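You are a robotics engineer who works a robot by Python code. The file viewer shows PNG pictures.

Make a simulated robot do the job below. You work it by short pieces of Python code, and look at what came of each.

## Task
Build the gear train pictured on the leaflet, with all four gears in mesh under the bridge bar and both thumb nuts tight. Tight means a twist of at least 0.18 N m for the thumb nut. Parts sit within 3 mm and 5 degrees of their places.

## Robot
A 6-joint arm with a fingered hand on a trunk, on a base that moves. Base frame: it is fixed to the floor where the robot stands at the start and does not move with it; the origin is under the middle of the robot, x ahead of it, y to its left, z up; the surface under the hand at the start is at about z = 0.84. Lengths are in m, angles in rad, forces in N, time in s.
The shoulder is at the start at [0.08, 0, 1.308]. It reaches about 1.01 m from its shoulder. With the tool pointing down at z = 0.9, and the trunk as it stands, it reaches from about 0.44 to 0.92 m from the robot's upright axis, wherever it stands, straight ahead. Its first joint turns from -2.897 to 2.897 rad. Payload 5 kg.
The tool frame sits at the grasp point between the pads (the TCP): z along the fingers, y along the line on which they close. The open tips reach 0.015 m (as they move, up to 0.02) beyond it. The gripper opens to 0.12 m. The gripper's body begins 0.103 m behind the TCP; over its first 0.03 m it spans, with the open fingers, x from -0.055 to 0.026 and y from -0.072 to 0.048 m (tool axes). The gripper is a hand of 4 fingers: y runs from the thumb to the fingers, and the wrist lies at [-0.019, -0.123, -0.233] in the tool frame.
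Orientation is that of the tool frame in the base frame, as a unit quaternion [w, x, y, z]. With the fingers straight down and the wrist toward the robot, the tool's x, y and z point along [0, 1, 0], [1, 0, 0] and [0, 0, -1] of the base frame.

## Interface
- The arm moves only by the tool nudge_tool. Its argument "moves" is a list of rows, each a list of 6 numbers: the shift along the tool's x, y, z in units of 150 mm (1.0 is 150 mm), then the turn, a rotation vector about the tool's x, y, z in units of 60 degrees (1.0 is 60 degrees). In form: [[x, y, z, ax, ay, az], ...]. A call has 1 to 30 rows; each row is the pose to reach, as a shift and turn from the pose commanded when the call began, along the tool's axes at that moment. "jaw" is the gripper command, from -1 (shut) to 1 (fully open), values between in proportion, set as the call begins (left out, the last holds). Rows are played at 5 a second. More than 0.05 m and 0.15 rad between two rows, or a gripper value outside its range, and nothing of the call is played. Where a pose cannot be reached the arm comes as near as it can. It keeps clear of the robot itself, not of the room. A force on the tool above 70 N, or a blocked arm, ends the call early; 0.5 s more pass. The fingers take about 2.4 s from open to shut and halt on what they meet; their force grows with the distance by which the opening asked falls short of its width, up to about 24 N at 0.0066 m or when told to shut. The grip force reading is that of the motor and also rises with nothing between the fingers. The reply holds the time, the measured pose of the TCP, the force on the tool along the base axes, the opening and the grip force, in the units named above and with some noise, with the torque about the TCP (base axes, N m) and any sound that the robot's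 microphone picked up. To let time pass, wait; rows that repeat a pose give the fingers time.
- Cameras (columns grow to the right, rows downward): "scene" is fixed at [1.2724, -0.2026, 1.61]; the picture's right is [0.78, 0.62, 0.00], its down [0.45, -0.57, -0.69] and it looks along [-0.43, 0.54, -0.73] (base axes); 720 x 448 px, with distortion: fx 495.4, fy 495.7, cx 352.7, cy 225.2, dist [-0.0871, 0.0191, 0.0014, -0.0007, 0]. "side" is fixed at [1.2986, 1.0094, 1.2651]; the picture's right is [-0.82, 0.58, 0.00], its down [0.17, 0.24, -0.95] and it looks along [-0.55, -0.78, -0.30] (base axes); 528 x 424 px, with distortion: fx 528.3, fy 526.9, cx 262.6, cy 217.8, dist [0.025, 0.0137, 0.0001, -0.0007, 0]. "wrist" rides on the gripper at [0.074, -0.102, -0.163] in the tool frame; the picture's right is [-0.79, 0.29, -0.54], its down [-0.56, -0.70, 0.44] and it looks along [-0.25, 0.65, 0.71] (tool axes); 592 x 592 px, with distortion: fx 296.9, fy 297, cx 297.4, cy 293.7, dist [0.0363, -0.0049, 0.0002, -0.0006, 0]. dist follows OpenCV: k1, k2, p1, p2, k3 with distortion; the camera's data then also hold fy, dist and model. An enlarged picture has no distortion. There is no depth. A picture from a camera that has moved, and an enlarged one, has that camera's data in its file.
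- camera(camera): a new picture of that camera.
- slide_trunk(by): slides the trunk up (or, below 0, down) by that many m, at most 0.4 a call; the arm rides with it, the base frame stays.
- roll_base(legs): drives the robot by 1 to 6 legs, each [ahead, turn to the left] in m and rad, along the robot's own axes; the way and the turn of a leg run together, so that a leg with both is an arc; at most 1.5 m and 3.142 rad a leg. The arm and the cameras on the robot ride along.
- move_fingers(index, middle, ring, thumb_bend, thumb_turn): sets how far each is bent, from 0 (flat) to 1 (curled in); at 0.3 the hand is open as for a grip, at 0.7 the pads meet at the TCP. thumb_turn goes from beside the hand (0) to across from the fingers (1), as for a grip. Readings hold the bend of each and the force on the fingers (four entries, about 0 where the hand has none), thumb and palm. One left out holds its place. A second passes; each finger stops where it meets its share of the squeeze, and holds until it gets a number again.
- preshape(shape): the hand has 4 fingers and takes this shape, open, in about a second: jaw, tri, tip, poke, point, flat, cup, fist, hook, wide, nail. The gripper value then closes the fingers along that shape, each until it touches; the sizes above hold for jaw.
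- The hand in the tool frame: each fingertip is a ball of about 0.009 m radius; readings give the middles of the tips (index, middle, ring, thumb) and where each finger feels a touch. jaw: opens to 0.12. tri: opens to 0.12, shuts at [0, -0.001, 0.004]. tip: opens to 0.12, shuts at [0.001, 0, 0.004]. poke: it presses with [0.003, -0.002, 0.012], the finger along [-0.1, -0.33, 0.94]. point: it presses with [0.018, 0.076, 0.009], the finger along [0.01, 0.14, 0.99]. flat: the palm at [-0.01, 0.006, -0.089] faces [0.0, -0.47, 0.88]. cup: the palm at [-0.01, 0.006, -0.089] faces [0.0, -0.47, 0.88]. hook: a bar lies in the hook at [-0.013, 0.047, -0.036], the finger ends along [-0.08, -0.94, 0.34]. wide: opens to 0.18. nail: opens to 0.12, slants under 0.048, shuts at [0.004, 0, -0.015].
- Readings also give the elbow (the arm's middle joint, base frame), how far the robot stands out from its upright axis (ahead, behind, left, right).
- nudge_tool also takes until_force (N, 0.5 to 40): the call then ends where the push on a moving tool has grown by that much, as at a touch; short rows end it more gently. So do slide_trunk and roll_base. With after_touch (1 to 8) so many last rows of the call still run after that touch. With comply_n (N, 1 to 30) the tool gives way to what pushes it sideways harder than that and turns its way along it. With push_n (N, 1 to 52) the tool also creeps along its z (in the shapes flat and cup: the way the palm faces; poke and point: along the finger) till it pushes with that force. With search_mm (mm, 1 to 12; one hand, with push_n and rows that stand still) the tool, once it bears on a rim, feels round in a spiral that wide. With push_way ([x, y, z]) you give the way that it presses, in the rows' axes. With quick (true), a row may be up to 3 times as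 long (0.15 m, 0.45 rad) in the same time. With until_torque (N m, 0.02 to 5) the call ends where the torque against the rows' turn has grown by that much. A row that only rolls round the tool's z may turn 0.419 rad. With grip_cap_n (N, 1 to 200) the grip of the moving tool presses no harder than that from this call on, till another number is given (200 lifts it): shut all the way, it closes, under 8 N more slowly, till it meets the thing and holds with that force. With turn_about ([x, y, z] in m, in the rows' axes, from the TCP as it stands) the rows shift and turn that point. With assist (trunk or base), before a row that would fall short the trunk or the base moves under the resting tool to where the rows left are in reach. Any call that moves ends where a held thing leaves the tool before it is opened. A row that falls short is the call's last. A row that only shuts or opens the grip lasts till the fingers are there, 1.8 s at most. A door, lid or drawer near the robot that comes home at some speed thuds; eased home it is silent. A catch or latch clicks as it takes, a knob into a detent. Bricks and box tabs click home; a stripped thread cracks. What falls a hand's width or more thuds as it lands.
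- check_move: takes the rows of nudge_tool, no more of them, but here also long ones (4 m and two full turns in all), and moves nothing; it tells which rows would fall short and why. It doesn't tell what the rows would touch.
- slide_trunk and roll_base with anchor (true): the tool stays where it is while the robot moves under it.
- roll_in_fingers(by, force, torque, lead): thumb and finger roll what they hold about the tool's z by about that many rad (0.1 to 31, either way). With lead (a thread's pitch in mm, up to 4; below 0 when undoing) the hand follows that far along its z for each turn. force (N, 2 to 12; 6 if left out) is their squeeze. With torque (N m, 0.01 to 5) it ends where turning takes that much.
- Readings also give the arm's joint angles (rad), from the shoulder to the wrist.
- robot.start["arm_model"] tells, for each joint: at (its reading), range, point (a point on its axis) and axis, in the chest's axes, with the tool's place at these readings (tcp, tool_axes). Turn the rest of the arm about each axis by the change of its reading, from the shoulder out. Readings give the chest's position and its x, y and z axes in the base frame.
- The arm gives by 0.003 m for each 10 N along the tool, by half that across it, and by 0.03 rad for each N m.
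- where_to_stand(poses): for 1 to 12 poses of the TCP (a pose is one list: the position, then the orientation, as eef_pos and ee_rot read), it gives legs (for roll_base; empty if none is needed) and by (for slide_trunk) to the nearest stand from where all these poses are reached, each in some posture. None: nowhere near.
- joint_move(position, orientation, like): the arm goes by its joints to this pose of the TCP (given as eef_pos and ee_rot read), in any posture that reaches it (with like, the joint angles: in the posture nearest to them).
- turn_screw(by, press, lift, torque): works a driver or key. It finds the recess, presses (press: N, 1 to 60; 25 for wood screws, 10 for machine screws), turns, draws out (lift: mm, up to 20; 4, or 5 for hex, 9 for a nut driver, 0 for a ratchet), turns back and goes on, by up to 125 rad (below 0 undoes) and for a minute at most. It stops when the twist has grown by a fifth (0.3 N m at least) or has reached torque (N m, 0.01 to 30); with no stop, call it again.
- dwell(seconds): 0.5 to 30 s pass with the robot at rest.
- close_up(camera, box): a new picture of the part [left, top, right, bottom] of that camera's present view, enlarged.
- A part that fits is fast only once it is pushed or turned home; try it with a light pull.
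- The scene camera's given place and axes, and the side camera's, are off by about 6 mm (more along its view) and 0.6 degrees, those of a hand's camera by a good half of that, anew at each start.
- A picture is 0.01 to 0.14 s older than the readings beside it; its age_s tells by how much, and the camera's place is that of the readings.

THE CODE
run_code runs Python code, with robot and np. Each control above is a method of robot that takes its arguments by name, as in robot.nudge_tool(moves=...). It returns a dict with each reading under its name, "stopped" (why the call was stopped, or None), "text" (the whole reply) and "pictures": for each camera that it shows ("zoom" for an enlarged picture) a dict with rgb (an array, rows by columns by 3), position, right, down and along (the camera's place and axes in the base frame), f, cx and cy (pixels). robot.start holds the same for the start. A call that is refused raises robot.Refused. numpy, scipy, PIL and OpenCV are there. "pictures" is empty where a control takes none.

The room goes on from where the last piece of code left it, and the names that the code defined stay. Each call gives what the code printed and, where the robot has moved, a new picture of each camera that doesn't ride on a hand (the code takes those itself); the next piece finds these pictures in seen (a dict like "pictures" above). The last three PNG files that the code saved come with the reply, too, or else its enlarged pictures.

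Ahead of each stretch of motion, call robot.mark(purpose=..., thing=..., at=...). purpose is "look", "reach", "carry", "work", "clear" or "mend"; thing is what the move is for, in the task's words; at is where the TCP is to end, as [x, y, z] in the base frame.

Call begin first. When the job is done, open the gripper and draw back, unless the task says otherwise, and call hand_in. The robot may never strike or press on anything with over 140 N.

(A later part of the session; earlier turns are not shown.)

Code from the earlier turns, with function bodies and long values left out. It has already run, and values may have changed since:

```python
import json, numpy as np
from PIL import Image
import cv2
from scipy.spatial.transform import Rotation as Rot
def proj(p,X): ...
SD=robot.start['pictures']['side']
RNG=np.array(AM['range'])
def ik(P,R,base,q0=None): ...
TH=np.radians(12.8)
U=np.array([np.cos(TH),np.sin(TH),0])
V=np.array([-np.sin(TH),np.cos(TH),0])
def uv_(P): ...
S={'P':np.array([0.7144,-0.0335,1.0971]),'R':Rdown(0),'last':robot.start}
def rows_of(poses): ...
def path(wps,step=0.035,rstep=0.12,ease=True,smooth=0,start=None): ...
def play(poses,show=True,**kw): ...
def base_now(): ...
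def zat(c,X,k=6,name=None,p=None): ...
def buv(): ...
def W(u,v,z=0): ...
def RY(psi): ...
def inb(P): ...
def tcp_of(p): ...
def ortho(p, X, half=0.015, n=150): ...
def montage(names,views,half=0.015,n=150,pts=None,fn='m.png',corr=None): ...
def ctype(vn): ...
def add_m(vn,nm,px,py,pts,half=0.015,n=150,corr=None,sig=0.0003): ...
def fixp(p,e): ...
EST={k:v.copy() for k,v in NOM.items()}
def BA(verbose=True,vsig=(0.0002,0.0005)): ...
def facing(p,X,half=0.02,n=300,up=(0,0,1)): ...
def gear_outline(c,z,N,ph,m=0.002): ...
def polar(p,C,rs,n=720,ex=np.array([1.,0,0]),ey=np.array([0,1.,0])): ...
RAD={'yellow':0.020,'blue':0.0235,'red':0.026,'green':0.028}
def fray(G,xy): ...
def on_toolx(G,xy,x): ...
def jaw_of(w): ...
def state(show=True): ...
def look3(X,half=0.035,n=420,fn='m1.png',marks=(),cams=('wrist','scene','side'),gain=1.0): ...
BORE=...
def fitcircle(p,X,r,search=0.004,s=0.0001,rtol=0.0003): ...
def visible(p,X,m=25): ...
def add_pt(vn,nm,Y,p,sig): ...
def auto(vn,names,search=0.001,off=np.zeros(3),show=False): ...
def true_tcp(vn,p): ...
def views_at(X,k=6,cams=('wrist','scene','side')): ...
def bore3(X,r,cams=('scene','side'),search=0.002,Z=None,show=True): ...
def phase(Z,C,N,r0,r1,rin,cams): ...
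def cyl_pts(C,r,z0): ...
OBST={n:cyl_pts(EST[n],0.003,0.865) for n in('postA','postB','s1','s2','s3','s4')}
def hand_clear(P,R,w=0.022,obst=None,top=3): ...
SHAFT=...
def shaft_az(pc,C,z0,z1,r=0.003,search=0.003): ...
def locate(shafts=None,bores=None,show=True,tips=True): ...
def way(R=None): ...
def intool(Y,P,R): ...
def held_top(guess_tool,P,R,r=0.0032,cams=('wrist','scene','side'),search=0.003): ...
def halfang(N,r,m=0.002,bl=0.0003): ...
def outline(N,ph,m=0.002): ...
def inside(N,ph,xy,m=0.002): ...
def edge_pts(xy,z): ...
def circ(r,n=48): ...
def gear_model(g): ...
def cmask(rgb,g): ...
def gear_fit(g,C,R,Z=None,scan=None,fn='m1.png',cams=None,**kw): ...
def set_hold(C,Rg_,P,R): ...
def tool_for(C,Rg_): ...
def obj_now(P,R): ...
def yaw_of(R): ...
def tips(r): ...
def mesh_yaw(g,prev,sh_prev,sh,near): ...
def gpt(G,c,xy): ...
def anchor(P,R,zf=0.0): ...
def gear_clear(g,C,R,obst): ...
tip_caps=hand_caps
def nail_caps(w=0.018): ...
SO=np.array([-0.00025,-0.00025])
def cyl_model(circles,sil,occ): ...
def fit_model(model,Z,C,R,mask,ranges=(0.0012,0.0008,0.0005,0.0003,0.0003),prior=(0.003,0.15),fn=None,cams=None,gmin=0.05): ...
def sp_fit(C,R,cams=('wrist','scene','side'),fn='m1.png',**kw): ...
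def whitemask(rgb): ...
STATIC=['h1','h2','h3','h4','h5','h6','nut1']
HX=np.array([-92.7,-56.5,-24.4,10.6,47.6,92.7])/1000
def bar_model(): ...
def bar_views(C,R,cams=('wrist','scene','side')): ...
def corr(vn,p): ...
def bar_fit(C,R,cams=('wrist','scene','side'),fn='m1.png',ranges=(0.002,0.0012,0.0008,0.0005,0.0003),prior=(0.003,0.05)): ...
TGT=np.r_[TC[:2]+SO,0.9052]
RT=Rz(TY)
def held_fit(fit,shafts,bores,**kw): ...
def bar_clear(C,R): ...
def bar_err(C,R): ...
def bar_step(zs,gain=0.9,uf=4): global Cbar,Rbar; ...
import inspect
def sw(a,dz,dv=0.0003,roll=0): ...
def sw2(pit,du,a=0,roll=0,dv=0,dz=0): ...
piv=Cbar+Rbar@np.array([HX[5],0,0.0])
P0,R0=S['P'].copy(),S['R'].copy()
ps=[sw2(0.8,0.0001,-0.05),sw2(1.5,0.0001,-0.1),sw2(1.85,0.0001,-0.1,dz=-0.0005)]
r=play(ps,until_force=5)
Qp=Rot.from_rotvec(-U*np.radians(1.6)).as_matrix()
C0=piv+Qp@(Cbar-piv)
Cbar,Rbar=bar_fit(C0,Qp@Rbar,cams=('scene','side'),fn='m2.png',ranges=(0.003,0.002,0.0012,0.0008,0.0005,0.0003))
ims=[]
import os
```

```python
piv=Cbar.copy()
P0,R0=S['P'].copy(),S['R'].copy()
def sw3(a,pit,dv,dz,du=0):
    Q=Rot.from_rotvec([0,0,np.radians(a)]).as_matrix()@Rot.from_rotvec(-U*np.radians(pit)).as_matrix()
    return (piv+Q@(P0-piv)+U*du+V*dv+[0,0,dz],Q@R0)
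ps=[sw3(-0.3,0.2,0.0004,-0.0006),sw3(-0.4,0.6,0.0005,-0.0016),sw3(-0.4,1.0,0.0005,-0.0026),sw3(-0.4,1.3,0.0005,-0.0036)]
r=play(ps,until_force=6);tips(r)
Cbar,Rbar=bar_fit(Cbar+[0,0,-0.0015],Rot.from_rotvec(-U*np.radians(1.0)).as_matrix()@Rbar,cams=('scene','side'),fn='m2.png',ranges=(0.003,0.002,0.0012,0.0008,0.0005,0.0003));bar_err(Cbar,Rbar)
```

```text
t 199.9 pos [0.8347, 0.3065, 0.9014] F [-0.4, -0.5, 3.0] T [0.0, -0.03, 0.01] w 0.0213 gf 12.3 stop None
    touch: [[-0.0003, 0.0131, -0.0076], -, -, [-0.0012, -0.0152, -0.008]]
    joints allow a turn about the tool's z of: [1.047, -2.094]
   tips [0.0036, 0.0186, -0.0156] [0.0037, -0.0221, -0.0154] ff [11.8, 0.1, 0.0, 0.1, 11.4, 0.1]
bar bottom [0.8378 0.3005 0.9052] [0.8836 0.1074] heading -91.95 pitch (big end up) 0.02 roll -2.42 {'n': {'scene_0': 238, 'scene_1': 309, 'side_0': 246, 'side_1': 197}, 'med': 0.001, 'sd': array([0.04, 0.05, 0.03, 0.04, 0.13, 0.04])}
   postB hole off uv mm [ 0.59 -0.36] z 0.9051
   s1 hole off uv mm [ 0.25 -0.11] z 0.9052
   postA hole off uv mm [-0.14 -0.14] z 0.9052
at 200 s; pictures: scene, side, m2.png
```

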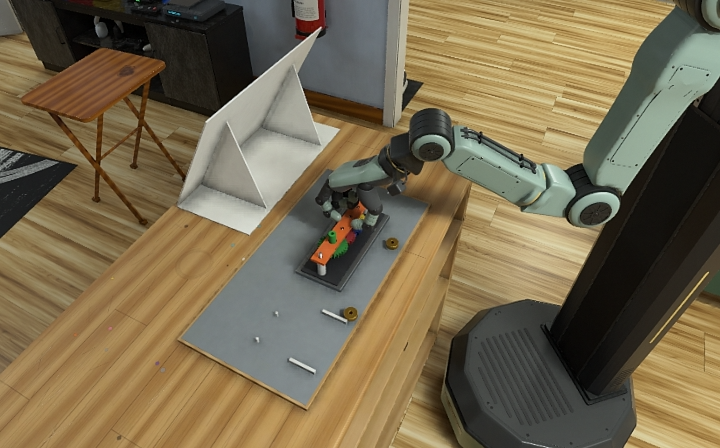

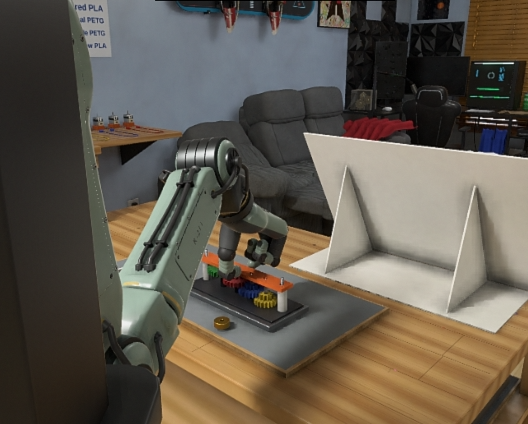

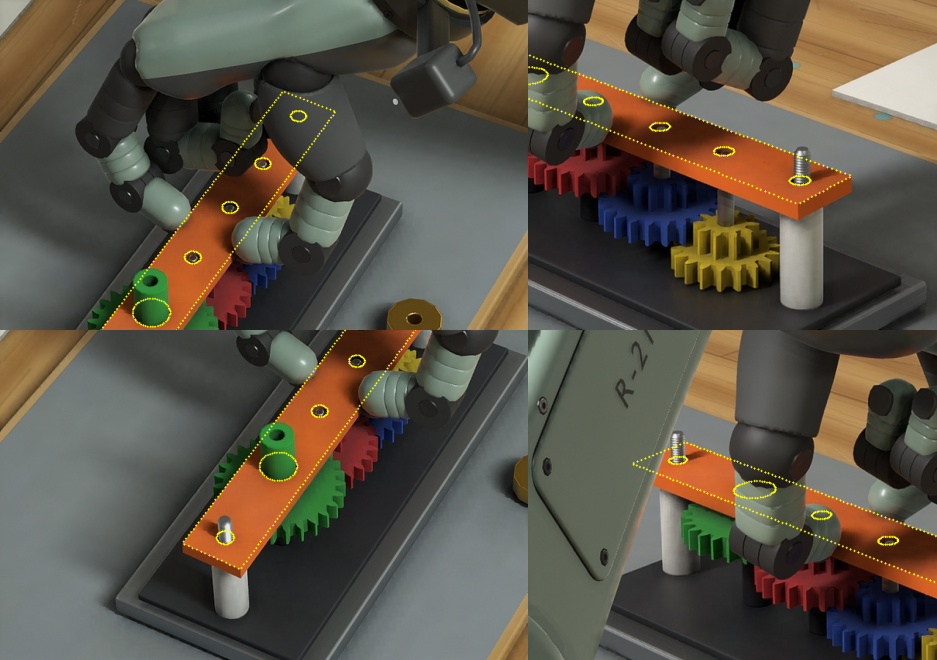

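```python
G=look3(EST['nut1']-[0,0,0.006],half=0.04,fn='m1.png',marks=[EST['nut1']],gain=1.3)
G=look3(EST['nut2']-[0,0,0.006],half=0.022,fn='m2.png',marks=[EST['nut2']],gain=1.3,cams=('scene','side'))
G=look3(np.r_[EST['postB'][:2],0.917],half=0.009,n=600,fn='m3.png',cams=('side',),gain=1.0)
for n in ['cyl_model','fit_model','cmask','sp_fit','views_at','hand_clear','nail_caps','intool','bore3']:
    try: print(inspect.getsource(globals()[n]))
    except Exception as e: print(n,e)
print(EST['nut1'],EST['nut2'],BORE,SHAFT,STATIC)
print(OBST)
```

```text
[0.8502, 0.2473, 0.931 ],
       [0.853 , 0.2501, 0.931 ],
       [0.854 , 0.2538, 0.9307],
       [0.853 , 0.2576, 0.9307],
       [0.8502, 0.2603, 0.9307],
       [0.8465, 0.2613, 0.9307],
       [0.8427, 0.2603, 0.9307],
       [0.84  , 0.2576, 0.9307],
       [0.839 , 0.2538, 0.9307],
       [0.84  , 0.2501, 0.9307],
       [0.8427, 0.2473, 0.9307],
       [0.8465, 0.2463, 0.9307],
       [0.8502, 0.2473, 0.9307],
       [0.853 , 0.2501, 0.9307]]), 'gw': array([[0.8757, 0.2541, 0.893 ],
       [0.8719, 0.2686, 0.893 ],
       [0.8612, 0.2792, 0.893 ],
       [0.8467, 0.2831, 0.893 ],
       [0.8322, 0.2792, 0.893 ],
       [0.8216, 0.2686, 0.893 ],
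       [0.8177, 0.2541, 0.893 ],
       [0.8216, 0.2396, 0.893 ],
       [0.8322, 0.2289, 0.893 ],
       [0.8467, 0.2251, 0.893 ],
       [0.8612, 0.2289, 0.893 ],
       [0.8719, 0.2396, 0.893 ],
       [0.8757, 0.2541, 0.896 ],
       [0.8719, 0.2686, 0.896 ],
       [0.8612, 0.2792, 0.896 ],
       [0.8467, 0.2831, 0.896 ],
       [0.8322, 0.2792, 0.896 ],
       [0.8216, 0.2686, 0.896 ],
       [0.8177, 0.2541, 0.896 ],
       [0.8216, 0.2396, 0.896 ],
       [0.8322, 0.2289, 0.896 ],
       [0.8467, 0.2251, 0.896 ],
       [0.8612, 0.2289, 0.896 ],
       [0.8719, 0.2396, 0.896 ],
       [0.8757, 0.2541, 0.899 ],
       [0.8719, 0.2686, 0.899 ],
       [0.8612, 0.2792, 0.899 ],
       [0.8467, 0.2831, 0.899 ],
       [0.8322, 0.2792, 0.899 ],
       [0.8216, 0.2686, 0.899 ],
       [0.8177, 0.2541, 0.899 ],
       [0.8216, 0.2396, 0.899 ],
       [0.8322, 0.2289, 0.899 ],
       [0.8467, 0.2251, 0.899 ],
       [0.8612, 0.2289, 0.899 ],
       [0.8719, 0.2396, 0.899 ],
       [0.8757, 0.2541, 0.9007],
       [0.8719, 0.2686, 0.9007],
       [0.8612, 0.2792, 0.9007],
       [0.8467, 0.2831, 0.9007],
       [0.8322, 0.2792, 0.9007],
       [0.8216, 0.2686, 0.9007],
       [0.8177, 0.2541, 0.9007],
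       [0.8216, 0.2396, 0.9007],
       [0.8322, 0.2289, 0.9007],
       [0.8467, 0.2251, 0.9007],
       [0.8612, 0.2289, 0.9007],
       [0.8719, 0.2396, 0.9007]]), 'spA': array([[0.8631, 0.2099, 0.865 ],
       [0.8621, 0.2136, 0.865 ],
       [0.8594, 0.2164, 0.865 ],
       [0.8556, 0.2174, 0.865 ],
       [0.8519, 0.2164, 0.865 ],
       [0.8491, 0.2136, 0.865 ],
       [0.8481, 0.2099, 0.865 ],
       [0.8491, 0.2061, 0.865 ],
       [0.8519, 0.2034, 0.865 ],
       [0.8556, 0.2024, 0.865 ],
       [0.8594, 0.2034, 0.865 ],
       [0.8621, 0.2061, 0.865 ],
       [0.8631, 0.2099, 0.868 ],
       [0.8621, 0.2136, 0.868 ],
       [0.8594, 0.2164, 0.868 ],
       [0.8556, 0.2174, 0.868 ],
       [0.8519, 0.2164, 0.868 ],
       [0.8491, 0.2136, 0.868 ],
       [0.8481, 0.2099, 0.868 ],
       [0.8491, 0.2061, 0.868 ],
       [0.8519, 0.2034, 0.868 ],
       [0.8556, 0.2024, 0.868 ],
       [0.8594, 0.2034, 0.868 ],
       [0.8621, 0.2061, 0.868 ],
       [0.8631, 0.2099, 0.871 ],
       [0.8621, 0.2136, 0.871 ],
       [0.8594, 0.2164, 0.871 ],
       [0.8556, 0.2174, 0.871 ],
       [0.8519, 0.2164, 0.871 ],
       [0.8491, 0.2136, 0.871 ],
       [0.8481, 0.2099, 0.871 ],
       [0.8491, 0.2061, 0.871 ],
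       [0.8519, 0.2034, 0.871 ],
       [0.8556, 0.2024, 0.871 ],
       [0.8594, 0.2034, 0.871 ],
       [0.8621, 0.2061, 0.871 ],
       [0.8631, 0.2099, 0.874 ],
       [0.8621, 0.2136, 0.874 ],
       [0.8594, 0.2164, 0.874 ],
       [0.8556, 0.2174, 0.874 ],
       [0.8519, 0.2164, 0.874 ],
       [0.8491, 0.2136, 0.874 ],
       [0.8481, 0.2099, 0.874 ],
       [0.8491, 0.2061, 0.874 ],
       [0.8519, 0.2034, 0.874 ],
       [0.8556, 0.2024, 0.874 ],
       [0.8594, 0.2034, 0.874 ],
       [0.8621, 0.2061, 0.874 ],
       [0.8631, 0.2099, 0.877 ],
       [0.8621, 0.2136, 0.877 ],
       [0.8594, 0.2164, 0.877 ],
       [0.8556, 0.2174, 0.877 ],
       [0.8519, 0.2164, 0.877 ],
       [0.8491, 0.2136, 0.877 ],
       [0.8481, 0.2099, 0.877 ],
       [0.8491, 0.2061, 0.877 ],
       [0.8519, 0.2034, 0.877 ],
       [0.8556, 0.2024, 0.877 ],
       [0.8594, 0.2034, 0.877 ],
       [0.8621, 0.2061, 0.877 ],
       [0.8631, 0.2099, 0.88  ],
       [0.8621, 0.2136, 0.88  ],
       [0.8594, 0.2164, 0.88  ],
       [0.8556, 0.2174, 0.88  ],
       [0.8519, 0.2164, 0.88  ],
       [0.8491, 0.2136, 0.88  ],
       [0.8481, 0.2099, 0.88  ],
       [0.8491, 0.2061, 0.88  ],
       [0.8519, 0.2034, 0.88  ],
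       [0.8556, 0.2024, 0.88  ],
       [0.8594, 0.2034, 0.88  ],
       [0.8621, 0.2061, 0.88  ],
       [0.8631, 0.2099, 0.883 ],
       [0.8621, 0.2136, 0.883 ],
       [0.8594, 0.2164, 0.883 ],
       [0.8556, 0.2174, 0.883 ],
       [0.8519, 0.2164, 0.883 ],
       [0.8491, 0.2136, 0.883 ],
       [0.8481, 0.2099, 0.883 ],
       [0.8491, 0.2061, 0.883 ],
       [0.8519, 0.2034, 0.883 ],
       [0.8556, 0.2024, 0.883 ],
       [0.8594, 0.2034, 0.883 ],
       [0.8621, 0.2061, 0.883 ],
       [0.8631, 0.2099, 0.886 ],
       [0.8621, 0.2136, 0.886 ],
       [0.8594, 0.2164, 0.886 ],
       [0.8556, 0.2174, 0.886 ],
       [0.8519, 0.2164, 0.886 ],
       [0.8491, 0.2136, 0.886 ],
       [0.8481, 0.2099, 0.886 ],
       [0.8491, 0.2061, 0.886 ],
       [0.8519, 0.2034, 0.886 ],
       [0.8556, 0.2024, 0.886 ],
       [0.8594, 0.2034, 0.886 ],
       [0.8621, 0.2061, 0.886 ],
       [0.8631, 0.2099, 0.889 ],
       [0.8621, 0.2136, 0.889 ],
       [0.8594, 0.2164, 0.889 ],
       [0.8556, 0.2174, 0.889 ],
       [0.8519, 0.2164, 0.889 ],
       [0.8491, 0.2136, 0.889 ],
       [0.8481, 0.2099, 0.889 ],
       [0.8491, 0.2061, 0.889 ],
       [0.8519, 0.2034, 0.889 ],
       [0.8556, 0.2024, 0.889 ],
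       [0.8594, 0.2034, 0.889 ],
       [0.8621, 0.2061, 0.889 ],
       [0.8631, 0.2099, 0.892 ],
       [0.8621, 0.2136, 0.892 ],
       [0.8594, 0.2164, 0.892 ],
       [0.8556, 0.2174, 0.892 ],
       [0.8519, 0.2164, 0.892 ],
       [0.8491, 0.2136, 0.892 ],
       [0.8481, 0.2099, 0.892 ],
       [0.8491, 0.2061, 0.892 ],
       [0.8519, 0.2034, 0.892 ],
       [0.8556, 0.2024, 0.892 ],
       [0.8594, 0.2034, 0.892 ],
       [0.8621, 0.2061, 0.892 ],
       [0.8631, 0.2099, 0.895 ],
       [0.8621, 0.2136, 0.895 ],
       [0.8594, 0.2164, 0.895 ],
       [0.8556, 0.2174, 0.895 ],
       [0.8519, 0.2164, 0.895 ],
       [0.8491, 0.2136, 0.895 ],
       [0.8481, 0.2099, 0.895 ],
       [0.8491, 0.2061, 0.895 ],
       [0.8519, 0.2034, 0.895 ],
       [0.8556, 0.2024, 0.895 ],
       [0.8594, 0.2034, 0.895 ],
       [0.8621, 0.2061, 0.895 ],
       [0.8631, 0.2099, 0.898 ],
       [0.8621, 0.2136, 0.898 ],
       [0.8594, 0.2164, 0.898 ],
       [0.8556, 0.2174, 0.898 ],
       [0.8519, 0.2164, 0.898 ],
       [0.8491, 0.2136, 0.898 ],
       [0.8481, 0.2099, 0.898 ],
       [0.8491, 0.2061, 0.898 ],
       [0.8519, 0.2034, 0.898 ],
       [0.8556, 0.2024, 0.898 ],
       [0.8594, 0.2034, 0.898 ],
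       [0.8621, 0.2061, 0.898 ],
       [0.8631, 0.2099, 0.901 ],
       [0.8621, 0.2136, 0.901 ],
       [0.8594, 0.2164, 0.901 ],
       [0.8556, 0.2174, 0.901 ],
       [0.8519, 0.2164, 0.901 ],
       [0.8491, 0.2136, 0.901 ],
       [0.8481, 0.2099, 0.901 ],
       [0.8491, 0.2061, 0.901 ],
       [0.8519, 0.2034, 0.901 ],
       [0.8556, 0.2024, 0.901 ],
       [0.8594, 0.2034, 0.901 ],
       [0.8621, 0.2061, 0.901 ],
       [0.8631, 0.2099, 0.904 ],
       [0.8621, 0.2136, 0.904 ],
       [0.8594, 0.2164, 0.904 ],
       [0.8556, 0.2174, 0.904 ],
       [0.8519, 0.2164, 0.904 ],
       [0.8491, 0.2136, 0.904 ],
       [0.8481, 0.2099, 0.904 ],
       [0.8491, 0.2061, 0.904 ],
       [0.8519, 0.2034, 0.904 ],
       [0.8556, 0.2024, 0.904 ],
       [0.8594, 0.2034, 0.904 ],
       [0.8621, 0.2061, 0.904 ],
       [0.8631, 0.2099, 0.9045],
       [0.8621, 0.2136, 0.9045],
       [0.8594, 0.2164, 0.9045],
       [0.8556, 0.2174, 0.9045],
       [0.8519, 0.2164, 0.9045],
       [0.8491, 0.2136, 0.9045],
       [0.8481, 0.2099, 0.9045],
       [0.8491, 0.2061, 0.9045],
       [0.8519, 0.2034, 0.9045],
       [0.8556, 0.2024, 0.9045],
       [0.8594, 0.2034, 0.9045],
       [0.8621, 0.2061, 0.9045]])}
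at 200 s; pictures: m1.png, m2.png, m3.png
```

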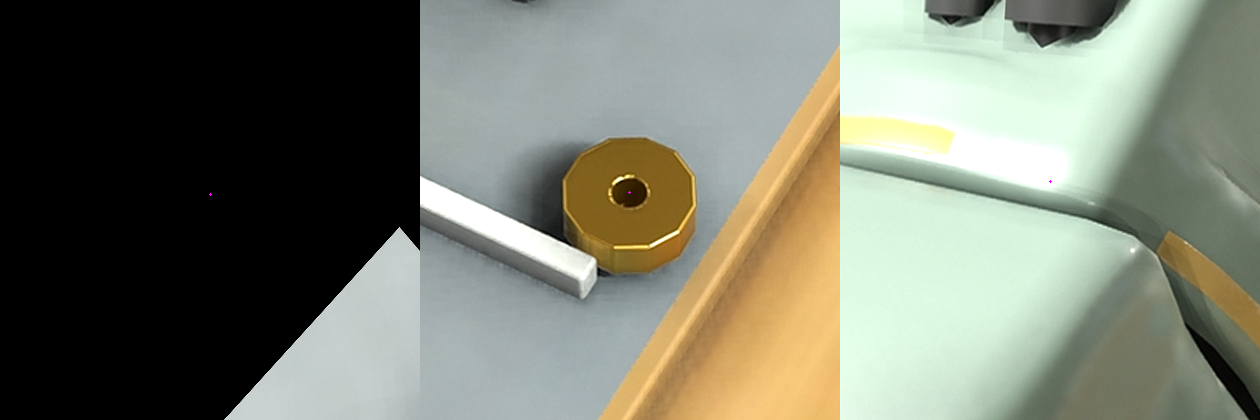

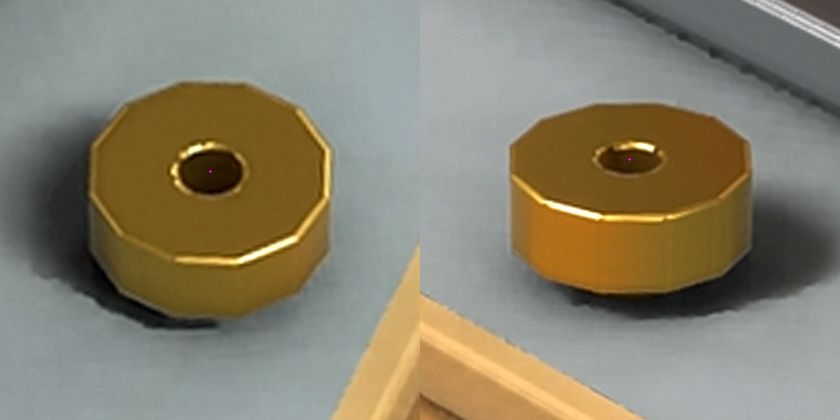

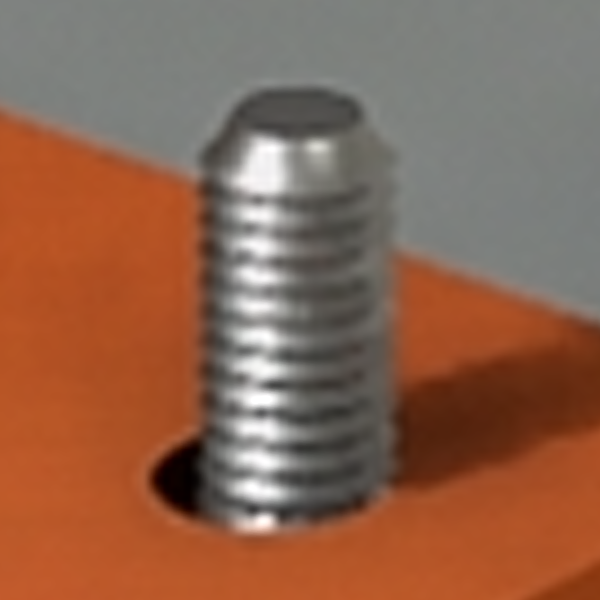

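```python
im=np.array(Image.open('m3.png')).astype(float).mean(2)
pr=im[190:510,245:290].mean(1);pr-=np.convolve(pr,np.ones(41)/41,'same');
fs=np.linspace(25,55,601);A=[abs(np.sum(pr[20:-20]*np.exp(2j*np.pi*np.arange(len(pr)-40)/f))) for f in fs];f=fs[np.argmax(A)]
d=EST['postB']-SD['position'];print(f,f/600*18/np.cos(np.arctan2(-d[2],np.hypot(*d[:2]))))
print(EST['nut1'],EST['nut2'],BORE,SHAFT,STATIC,list(OBST))
```

```text
30.6 1.0021822495680497
[0.9549 0.1747 0.862 ] [0.9146 0.3586 0.8617] {'green': 0.0032, 'yellow': 0.0032, 'blue': 0.0032, 'red': 0.0032, 'nut1': 0.0032, 'nut2': 0.0032, 'sp1': 0.00335, 'sp2': 0.00335, 'h1': 0.0035, 'h2': 0.0035, 'h3': 0.0035, 'h4': 0.0035, 'h6': 0.0035, 'h5': np.float64(0.008049623699909601), 'hub': 0.0032, 'b1': 0.0036, 'b2': 0.0036, 'b3': 0.0036, 'b4': 0.0036, 'b5': 0.00805, 'b6': 0.0036} {'postA': (0.895, 0.908), 'postB': (0.895, 0.908), 's1': (0.897, 0.908), 's2': (0.903, 0.909), 's3': (0.897, 0.908), 's4': (0.893, 0.908)} ['h1', 'h2', 'h3', 'h4', 'h5', 'h6', 'nut1'] ['postA', 'postB', 's1', 's2', 's3', 's4', 's1c', 's2c', 's3c', 'yw', 'hub', 'gw', 'spA']
at 200 s; pictures: none, as the robot has not moved
```

```python
def nut_model(Rc=0.0127,hh=0.009,ht=0.013,rc=0.006):
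    a=np.arange(12)*np.pi/6+np.pi/12   # flats face local +-x,+-y
    poly=np.c_[Rc*np.cos(a),Rc*np.sin(a)]
    def pe(poly,z,n=5):
        X=[];T=[]
        for i in range(len(poly)):
            p,q=poly[i],poly[(i+1)%len(poly)]
            for t in (np.arange(n)+0.5)/n: X.append(np.r_[p+t*(q-p),z]);T.append(np.r_[(q-p)/np.linalg.norm(q-p),0])
        return np.array(X),np.array(T)
    def gen(o):
        E=[pe(poly,ht-0.0002),pe(poly,ht-hh+0.0002)]
        az=np.arctan2(o[1],o[0]);t=np.array([-np.sin(az),np.cos(az)]);zs=np.linspace(ht-hh+0.001,ht-0.001,10)
        for s in (1,-1):
            c=poly[np.argmax(s*poly@t)]*1.005;E.append((np.c_[np.tile(c,(10,1)),zs],np.tile([0,0,1.],(10,1))))
        return np.vstack([e[0] for e in E]),np.vstack([e[1] for e in E])
    ap=Rc*np.cos(np.pi/12)-0.0002
    def occ(Q):
        r=np.hypot(Q[...,0],Q[...,1]);return (r<ap)&(Q[...,2]<ht-0.0003)&(Q[...,2]>ht-hh+0.0003)
    return gen,None,occ
def Rzz(a): return Rot.from_rotvec([0,0,a]).as_matrix()
Z2=views_at(EST['nut2']-[0,0,0.005],cams=('scene','side'));Z1=views_at(EST['nut1']-[0,0,0.005],cams=('scene',))
nm=lambda im:cmask(im,'nut')
for Rc,hh in ((0.0125,0.009),(0.0127,0.009),(0.0129,0.009),(0.0127,0.0095),(0.0127,0.0085),(0.0127,0.010)):
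    M=nut_model(Rc,hh);best=None
    for a in (0,10,20):
        C,R,info=fit_model(M,Z2,EST['nut2']-[0,0,0.013],Rzz(np.radians(a)),nm,gmin=0.03)
        if best is None or info['med']<best[2]['med']: best=(C,R,info)
    C,R,info=best;print(Rc,hh,C,round(np.degrees(yaw_of(R)-TH)%30,1),np.degrees(R[:2,2]).round(1),info)
```

```text
0.0125 0.009 [0.9142 0.3586 0.849 ] 14.2 [0.8 0.3] {'n': {'scene': 90, 'side': 84}, 'med': 0.132, 'sd': array([0.13, 0.14, 0.08, 0.49, 0.49, 1.65])}
0.0127 0.009 [0.9143 0.3586 0.8489] 16.9 [-0.1  0.1] {'n': {'scene': 86, 'side': 86}, 'med': 0.11, 'sd': array([0.13, 0.12, 0.08, 0.46, 0.48, 1.51])}
0.0129 0.009 [0.9145 0.3586 0.8488] 20.2 [-0.  -0.7] {'n': {'scene': 86, 'side': 76}, 'med': 0.114, 'sd': array([0.13, 0.12, 0.07, 0.43, 0.55, 1.41])}
0.0127 0.0095 [0.9144 0.3586 0.8489] 16.5 [-0.3  0.3] {'n': {'scene': 83, 'side': 84}, 'med': 0.101, 'sd': array([0.12, 0.12, 0.07, 0.44, 0.46, 1.5 ])}
0.0127 0.0085 [0.9143 0.3585 0.8489] 16.5 [ 0.  -0.2] {'n': {'scene': 94, 'side': 73}, 'med': 0.133, 'sd': array([0.12, 0.12, 0.08, 0.48, 0.48, 1.53])}
0.0127 0.01 [0.9144 0.3586 0.849 ] 16.4 [-0.4 -0.1] {'n': {'scene': 82, 'side': 80}, 'med': 0.124, 'sd': array([0.13, 0.12, 0.08, 0.46, 0.5 , 1.55])}
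at 200 s; pictures: 1120_zoom.png, 1121_zoom.png, 1122_zoom.png
```

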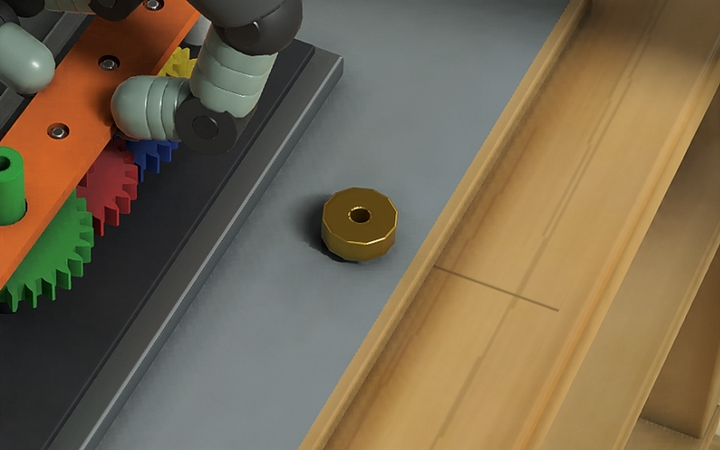

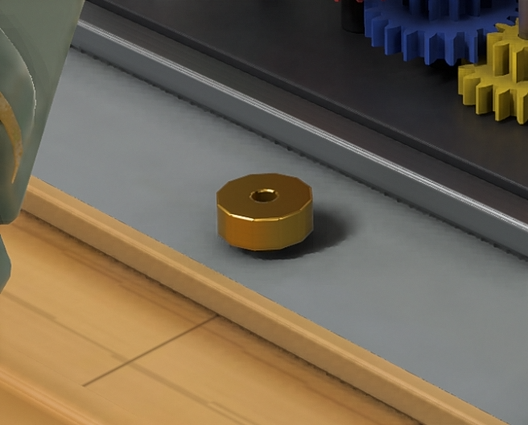

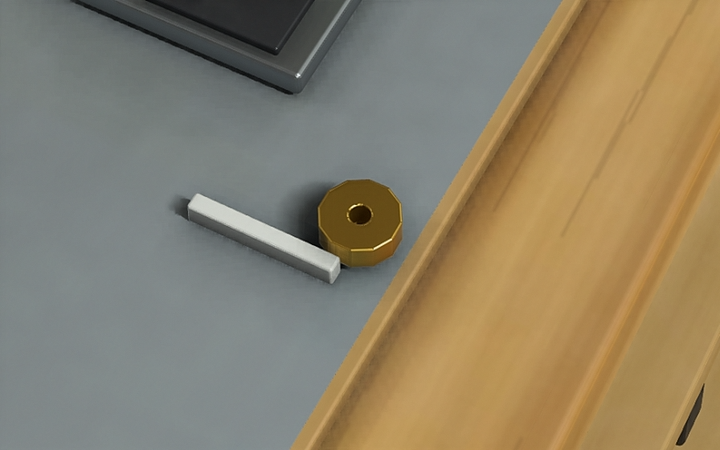

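```python
MNUT=nut_model(0.01275,0.0093)
def ortho_uv(pc,u0,v0,z,half=0.04,n=480):
    g=(np.arange(n)-(n-1)/2)/n*2*half;uu,vv=np.meshgrid(u0+g,v0-g)
    X=uu[...,None]*U+vv[...,None]*V+np.array([0,0,z]);px=proj(pc,X.reshape(-1,3)).reshape(n,n,2).astype(np.float32)
    im=cv2.remap(pc['rgb'],px[...,0],px[...,1],cv2.INTER_CUBIC)
    for k in np.arange(np.ceil((u0-half)*100),np.floor((u0+half)*100)+1):
        x=int((k/100-u0)/half*n/2+n/2);cv2.line(im,(x,0),(x,12),(255,0,0),1);cv2.putText(im,'%d'%k,(x-10,25),0,0.4,(255,0,0),1)
    for k in np.arange(np.ceil((v0-half)*100),np.floor((v0+half)*100)+1):
        y=int(-(k/100-v0)/half*n/2+n/2);cv2.line(im,(0,y),(12,y),(255,0,0),1);cv2.putText(im,'%d'%k,(14,y+4),0,0.4,(255,0,0),1)
    return im
a=ortho_uv(corr('scene',Z2['scene']),0.975,0.147,0.8492);b=ortho_uv(corr('side',Z2['side']),0.975,0.147,0.8492)
c=ortho_uv(corr('scene',Z1['scene']),0.965,-0.045,0.8492);d=ortho_uv(corr('scene',Z1['scene']),0.965,-0.045,0.8572)
Image.fromarray(np.vstack([np.hstack([a,b]),np.hstack([c,d])])).save('m1.png')
for Z,n in ((Z2,'nut2'),(Z1,'nut1')):
  for a in (0,10,20):
    C,R,info=fit_model(MNUT,Z,EST[n]-[0,0,0.013],Rzz(TH+np.radians(a)),nm,gmin=0.03,prior=(0.001,0.2) );print(n,C,uv_(C),round(np.degrees(yaw_of(R)-TH)%30,1),np.degrees(R[:2,2]).round(1),info['med'])
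```

```text
nut2 [0.9145 0.3586 0.8489] [0.9712 0.1471] 21.8 [-0.5  0.1] 0.118
nut2 [0.9145 0.3585 0.8489] [0.9712 0.147 ] 19.2 [-0.5  0.2] 0.125
nut2 [0.9145 0.3585 0.8489] [0.9712 0.147 ] 19.5 [-0.4  0.2] 0.124
nut1 [0.9548 0.1747 0.8491] [ 0.9698 -0.0412] 29.2 [-1.6 -0.3] 0.14
nut1 [0.9548 0.1748 0.8491] [ 0.9698 -0.0411] 0.8 [-1.6 -0.6] 0.127
nut1 [0.9547 0.1747 0.8491] [ 0.9697 -0.0412] 28.5 [-1.3 -0.2] 0.145
at 200 s; pictures: m1.png
```

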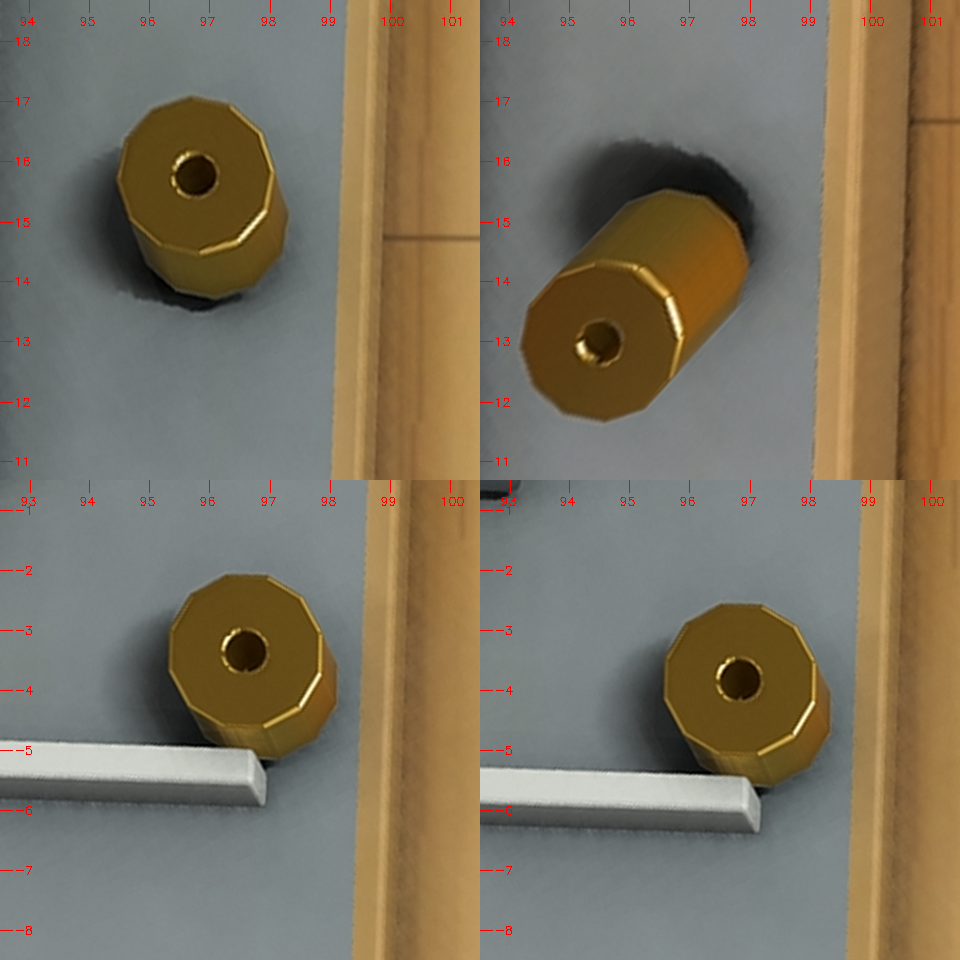

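```python
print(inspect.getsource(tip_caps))
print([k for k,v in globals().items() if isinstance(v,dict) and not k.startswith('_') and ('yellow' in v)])
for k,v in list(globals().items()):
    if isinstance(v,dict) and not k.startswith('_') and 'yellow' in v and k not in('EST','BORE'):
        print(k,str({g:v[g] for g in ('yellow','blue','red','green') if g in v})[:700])
Zp=views_at(W(0.93,0.147,0.86),cams=('scene','side'),k=4)
a=ortho_uv(corr('scene',Zp['scene']),0.93,0.147,0.865,half=0.06);b=ortho_uv(corr('side',Zp['side']),0.93,0.147,0.865,half=0.06)
Image.fromarray(np.hstack([a,b])).save('m1.png')
```

```text
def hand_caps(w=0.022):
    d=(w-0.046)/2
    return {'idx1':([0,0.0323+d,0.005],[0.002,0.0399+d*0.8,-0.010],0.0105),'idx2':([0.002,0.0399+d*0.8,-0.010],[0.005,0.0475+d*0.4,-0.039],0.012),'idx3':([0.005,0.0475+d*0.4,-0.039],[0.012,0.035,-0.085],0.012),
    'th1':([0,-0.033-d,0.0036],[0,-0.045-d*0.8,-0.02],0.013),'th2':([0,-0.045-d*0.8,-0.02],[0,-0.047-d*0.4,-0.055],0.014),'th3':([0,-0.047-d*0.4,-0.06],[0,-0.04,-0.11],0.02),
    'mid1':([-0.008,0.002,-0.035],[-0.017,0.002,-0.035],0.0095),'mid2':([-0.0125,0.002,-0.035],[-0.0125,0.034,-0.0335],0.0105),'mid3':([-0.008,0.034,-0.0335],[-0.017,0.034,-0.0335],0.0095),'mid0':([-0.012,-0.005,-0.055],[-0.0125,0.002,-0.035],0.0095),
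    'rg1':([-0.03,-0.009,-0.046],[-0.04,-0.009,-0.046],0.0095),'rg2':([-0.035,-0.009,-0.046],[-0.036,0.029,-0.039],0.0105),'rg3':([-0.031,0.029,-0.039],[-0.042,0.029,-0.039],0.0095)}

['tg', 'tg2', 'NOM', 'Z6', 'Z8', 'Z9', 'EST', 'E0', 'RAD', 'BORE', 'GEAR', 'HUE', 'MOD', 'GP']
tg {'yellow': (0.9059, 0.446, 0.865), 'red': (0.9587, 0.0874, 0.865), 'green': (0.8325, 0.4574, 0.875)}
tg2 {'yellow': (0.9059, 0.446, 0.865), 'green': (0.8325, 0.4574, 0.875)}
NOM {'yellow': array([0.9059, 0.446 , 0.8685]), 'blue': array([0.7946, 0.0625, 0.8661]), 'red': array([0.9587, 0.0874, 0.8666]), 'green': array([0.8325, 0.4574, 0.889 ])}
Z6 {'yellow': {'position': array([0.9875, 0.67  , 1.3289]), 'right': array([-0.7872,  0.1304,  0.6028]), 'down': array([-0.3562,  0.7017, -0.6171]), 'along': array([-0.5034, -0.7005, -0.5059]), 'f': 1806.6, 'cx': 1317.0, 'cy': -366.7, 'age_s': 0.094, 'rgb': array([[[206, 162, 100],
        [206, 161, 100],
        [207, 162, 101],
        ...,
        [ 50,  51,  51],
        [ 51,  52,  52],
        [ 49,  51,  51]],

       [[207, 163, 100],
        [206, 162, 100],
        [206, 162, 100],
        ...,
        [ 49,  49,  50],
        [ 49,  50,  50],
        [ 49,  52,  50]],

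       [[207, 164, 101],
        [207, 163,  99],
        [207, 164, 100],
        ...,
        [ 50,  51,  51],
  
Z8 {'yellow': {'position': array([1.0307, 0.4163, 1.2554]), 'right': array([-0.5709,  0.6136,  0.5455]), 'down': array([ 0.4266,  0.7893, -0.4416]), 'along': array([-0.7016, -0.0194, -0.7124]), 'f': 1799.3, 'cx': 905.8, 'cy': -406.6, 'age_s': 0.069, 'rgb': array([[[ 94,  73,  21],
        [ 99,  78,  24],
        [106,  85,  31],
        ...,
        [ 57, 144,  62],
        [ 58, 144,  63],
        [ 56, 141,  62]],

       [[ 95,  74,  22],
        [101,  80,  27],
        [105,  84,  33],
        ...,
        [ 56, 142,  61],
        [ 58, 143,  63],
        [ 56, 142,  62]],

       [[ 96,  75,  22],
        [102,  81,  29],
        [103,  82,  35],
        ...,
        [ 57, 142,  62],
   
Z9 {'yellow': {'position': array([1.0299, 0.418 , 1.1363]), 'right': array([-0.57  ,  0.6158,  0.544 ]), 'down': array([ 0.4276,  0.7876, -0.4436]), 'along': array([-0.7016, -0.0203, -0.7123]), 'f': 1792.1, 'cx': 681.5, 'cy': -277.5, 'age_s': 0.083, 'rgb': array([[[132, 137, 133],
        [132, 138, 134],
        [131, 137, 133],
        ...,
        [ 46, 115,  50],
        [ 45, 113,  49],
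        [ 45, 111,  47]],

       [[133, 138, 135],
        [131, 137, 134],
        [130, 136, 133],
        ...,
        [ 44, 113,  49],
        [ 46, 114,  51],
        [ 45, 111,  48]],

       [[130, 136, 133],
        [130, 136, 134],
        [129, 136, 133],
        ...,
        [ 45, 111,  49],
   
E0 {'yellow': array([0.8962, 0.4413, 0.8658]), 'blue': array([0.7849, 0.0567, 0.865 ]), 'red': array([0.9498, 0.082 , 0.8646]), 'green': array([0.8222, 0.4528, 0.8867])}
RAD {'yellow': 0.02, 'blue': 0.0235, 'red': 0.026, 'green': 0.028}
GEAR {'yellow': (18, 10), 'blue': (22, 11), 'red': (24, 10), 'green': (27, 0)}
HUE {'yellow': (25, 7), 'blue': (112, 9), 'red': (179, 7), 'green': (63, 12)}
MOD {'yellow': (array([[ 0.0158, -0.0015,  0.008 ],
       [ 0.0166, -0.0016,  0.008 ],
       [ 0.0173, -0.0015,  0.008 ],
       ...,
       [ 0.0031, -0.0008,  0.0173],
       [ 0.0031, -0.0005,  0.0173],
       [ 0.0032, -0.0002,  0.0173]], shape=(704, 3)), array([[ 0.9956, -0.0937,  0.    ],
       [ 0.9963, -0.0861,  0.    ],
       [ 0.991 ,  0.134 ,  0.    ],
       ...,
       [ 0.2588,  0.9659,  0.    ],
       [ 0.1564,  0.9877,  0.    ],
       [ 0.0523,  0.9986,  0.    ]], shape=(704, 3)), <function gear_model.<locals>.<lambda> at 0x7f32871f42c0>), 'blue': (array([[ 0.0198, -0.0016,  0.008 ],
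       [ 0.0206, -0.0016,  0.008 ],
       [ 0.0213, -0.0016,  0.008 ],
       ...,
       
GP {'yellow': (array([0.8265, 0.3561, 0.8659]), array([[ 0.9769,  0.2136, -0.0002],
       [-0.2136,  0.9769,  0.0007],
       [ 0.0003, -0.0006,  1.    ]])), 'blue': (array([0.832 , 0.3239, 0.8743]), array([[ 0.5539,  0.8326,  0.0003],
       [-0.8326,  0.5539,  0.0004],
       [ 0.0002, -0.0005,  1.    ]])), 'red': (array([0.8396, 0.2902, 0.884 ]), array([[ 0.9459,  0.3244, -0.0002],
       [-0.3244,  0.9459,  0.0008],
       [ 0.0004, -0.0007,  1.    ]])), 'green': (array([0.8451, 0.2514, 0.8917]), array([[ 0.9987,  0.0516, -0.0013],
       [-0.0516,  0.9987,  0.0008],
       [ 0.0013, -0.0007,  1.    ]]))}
at 200 s; pictures: m1.png
```

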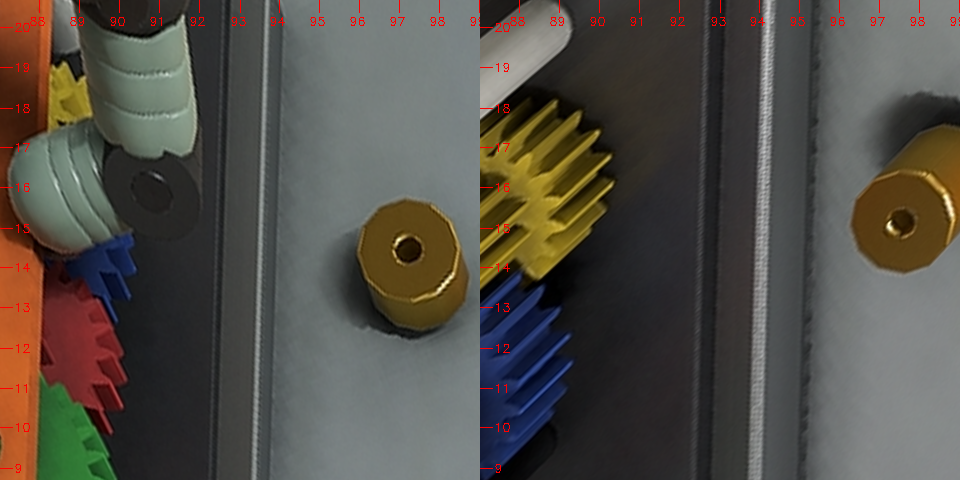

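```python
def cylpts(C,r,z0,z1,n=24,fill=True):
    a=np.arange(n)*2*np.pi/n;o=[np.c_[C[0]+r*np.cos(a),C[1]+r*np.sin(a),np.full(n,z)] for z in np.linspace(z0,z1,max(2,int((z1-z0)/0.003)+1))]
    if fill: o+=[np.c_[C[0]+k*r*np.cos(a),C[1]+k*r*np.sin(a),np.full(n,z1)] for k in (0.33,0.66)]
    return np.vstack(o)
Cp=np.r_[TGT[:2],0]
def boxpts(xs,ys,z): return np.array([Cp+RT@[x,y,0]+[0,0,z] for x in xs for y in ys])
OB2={'bar':boxpts(np.arange(-0.104,0.1041,0.003),np.linspace(-0.013,0.013,9),0.911),
 'plate':boxpts(np.arange(-0.105,0.1051,0.003),np.linspace(-0.04,0.04,21),0.865),
 'frame':boxpts(np.arange(-0.114,0.1141,0.003),np.r_[-0.049,-0.045,0.045,0.049],0.859),
 'hub':OBST['hub'],'stick':np.array([W(u,v,0.8565) for u in np.arange(0.92,0.9721,0.002) for v in (-0.053,-0.056,-0.059)])}
for g,s,z1 in (('yellow','s4',0.874),('blue','s3',0.8825),('red','s2',0.892),('green','s1',0.90)): OB2[g]=cylpts(EST[s],RAD[g]+0.0005,z1-0.008,z1)
for n in ('postA','postB'): OB2[n]=cylpts(EST[n],0.003,0.911,0.923,8);OB2['sp'+n[-1]]=cylpts(EST[n],0.0075,0.865,0.905,12)
hand_caps=nail_caps
PIN=np.array([0.0037,-0.0014,-0.0068])   # nail bottoms, middle
def pose_at(X,psi,tx=-1.5,ty=0):
    R=RY(psi)@Rot.from_rotvec([np.radians(tx),np.radians(ty),0]).as_matrix();return np.array(X)-R@PIN,R
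q=S['last']['joint angles'];B=base_now()
for n,psis in (('nut2',(170,200,215,230,245,260)),('nut1',(150,165,180))):
    for psi in psis:
        P,R=pose_at(np.r_[EST[n][:2],0.8495],psi);qq,e=ik(P,R,B,q);P2=P+[0,0,0.09];q2,e2=ik(P2,R,B,qq)
        print(n,psi,hand_clear(P,R,0.035,OB2),qq.round(2),round(e,4),round(e2,4))
for n,psis in (('postB',(180,200,215,230,245)),('postA',(150,165,180,195,210))):
    for psi in psis:
        P,R=pose_at(np.r_[EST[n][:2],0.9125],psi);qq,e=ik(P,R,B,q);q2,e2=ik(P+[0,0,0.03],R,B,qq)
        print(n,psi,hand_clear(P,R,0.031,{k:v for k,v in OB2.items() if k!=n}),qq.round(2),round(e,4),round(e2,4))
print(RNG)
```

```text
nut2 170 [(np.float64(-9.6), 'plate', 'idx2'), (np.float64(-7.3), 'frame', 'idx1'), (np.float64(-7.2), 'plate', 'idx1')] [ 0.05 -0.14  0.    2.1  -0.48 -1.49  0.76] 0.0 0.0
nut2 200 [(np.float64(-6.9), 'frame', 'idx2'), (np.float64(-6.7), 'frame', 'idx1'), (np.float64(-6.6), 'plate', 'idx2')] [ 0.27 -0.19  0.    2.15 -0.07 -1.29  0.1 ] 0.0 0.0
nut2 215 [(np.float64(-6.1), 'frame', 'idx2'), (np.float64(-4.6), 'frame', 'idx1'), (np.float64(-0.7), 'plate', 'idx2')] [ 0.38 -0.16  0.    2.13  0.17 -1.31 -0.26] 0.0 0.0
nut2 230 [(np.float64(0.5), 'frame', 'idx2'), (np.float64(2.0), 'frame', 'idx1'), (np.float64(5.6), 'plate', 'mid3')] [ 0.46 -0.11  0.    2.08  0.38 -1.4  -0.57] 0.0 0.0
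nut2 245 [(np.float64(0.7), 'blue', 'rg3'), (np.float64(4.6), 'blue', 'rg2'), (np.float64(7.0), 'plate', 'rg2')] [ 0.52 -0.05  0.    2.01  0.53 -1.53 -0.84] 0.0 0.0
nut2 260 [(np.float64(4.0), 'blue', 'rg3'), (np.float64(7.3), 'plate', 'rg2'), (np.float64(8.0), 'plate', 'rg3')] [ 0.55  0.03  0.    1.93  0.63 -1.67 -1.07] 0.0 0.0
nut1 150 [(np.float64(1.6), 'frame', 'idx2'), (np.float64(3.1), 'frame', 'idx1'), (np.float64(10.1), 'stick', 'th1')] [-0.31  0.3   0.    1.56 -0.69 -1.79  1.37] 0.0 0.0
nut1 165 [(np.float64(7.9), 'stick', 'idx1'), (np.float64(11.2), 'stick', 'idx2'), (np.float64(11.8), 'frame', 'idx2')] [-0.29  0.23  0.    1.68 -0.64 -1.65  1.13] 0.0 0.0
nut1 180 [(np.float64(0.9), 'stick', 'idx2'), (np.float64(1.2), 'stick', 'idx1'), (np.float64(13.5), 'frame', 'mid3')] [-0.25  0.16  0.    1.76 -0.54 -1.51  0.88] 0.0 0.0
postB 180 [(np.float64(4.5), 'bar', 'idx1'), (np.float64(5.0), 'bar', 'th1'), (np.float64(13.1), 'spB', 'idx1')] [ 0.38  0.02  0.    2.13 -0.21 -1.51  0.28] 0.0 0.0
postB 200 [(np.float64(3.3), 'bar', 'idx1'), (np.float64(3.6), 'bar', 'th1'), (np.float64(12.9), 'spB', 'idx1')] [ 0.51  0.03  0.    2.12  0.09 -1.49 -0.12] 0.0 0.0
postB 215 [(np.float64(1.5), 'bar', 'idx1'), (np.float64(2.3), 'bar', 'th1'), (np.float64(13.0), 'spB', 'idx1')] [ 0.59  0.07  0.    2.08  0.29 -1.53 -0.4 ] 0.0 0.0
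postB 230 [(np.float64(-0.1), 'bar', 'idx1'), (np.float64(3.0), 'bar', 'th1'), (np.float64(7.7), 'bar', 'idx2')] [ 0.65  0.12  0.    2.01  0.47 -1.62 -0.66] 0.0 0.0
postB 245 [(np.float64(-0.1), 'bar', 'idx1'), (np.float64(4.0), 'bar', 'idx2'), (np.float64(5.0), 'bar', 'th1')] [ 0.69  0.19  0.    1.92  0.6  -1.73 -0.89] 0.0 0.0
postA 150 [(np.float64(2.7), 'bar', 'idx1'), (np.float64(3.2), 'bar', 'th1'), (np.float64(4.0), 'hub', 'rg2')] [-0.1   0.37  0.    1.66 -0.67 -1.79  1.11] 0.0 0.0
postA 165 [(np.float64(4.1), 'bar', 'idx1'), (np.float64(4.7), 'bar', 'th1'), (np.float64(5.7), 'hub', 'rg2')] [-0.07  0.3   0.    1.76 -0.57 -1.67  0.87] 0.0 0.0
postA 180 [(np.float64(4.5), 'bar', 'idx1'), (np.float64(5.0), 'bar', 'th1'), (np.float64(7.7), 'hub', 'rg2')] [-0.01  0.25  0.    1.84 -0.43 -1.55  0.62] 0.0 0.0
postA 195 [(np.float64(3.7), 'bar', 'idx1'), (np.float64(4.1), 'bar', 'th1'), (np.float64(9.3), 'hub', 'rg2')] [ 0.06  0.22  0.    1.88 -0.24 -1.47  0.34] 0.0 0.0
postA 210 [(np.float64(2.3), 'bar', 'idx1'), (np.float64(2.3), 'bar', 'th1'), (np.float64(11.3), 'hub', 'rg2')] [ 0.14  0.22  0.    1.88 -0.04 -1.43  0.05] 0.0 0.0
[[-2.8623  2.8623]
 [-1.1519  2.1642]
 [ 0.      0.    ]
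 [ 0.0349  2.5656]
 [-2.8623  2.8623]
 [-2.0071  2.0071]
 [-3.002   3.002 ]]
at 200 s; pictures: none, as the robot has not moved
```

```python
P0,R0=S['P'].copy(),S['R'].copy()
Pg,Rg=pose_at(np.r_[EST['nut2'][:2],0.8497],261)
Ph=Pg+U*0.004+[0,0,0.02]
Rm=lambda psi:pose_at([0,0,0],psi)[1]
wps=[(P0+[0,0,0.022],R0),(P0+U*0.03+V*0.01+[0,0,0.036],Rm(200)),(Pg+U*0.006+[0,0,0.075],Rm(250)),(Ph,Rg)]
ps=path(wps,0.022,0.12,smooth=0.8)
ps=[(P0+[0,0,0.0005],R0),(P0+[0,0,0.002],R0)]+ps
for P,R in ps: print(uv_(P),P[2].round(4),hand_clear(P,R,0.035,OB2,top=1))
print(robot.check_move(moves=rows_of(ps))['text'][:300])
```

```text
[0.8824 0.115 ] 0.9 [(np.float64(3.3), 'bar', 'idx1')]
[0.8824 0.115 ] 0.9015 [(np.float64(3.9), 'bar', 'idx1')]
[0.8824 0.115 ] 0.9111 [(np.float64(10.2), 'bar', 'idx1')]
[0.8871 0.1166] 0.9228 [(np.float64(18.7), 'bar', 'idx1')]
[0.8951 0.1192] 0.9275 [(np.float64(22.2), 'bar', 'idx1')]
[0.9034 0.122 ] 0.9314 [(np.float64(25.9), 'bar', 'idx1')]
[0.9118 0.1248] 0.934 [(np.float64(28.2), 'bar', 'idx1')]
[0.92   0.1276] 0.9333 [(np.float64(27.6), 'bar', 'idx1')]
[0.9281 0.1304] 0.931 [(np.float64(27.5), 'bar', 'idx1')]
[0.9362 0.1333] 0.9287 [(np.float64(28.2), 'bar', 'idx2')]
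[0.9444 0.1361] 0.9263 [(np.float64(30.8), 'bar', 'idx2')]
[0.9525 0.1389] 0.924 [(np.float64(36.6), 'bar', 'idx2')]
[0.9607 0.1417] 0.9216 [(np.float64(42.5), 'bar', 'rg3')]
[0.9685 0.1444] 0.9186 [(np.float64(42.6), 'bar', 'rg3')]
[0.9725 0.1459] 0.9075 [(np.float64(35.6), 'bar', 'rg3')]
[0.9723 0.1461] 0.8874 [(np.float64(22.7), 'bar', 'rg3')]
[0.9717 0.1461] 0.8704 [(np.float64(18.9), 'bar', 'rg3')]
[0.9714 0.1461] 0.8629 [(np.float64(16.9), 'red', 'rg3')]
every row is in reach
fingertips at the last pose, as now bent (base frame): [[0.92, 0.339, 0.879], [0.904, 0.36, 0.932], [0.88, 0.362, 0.941], [0.916, 0.38, 0.879]]
at 200 s; pictures: scene, side
```

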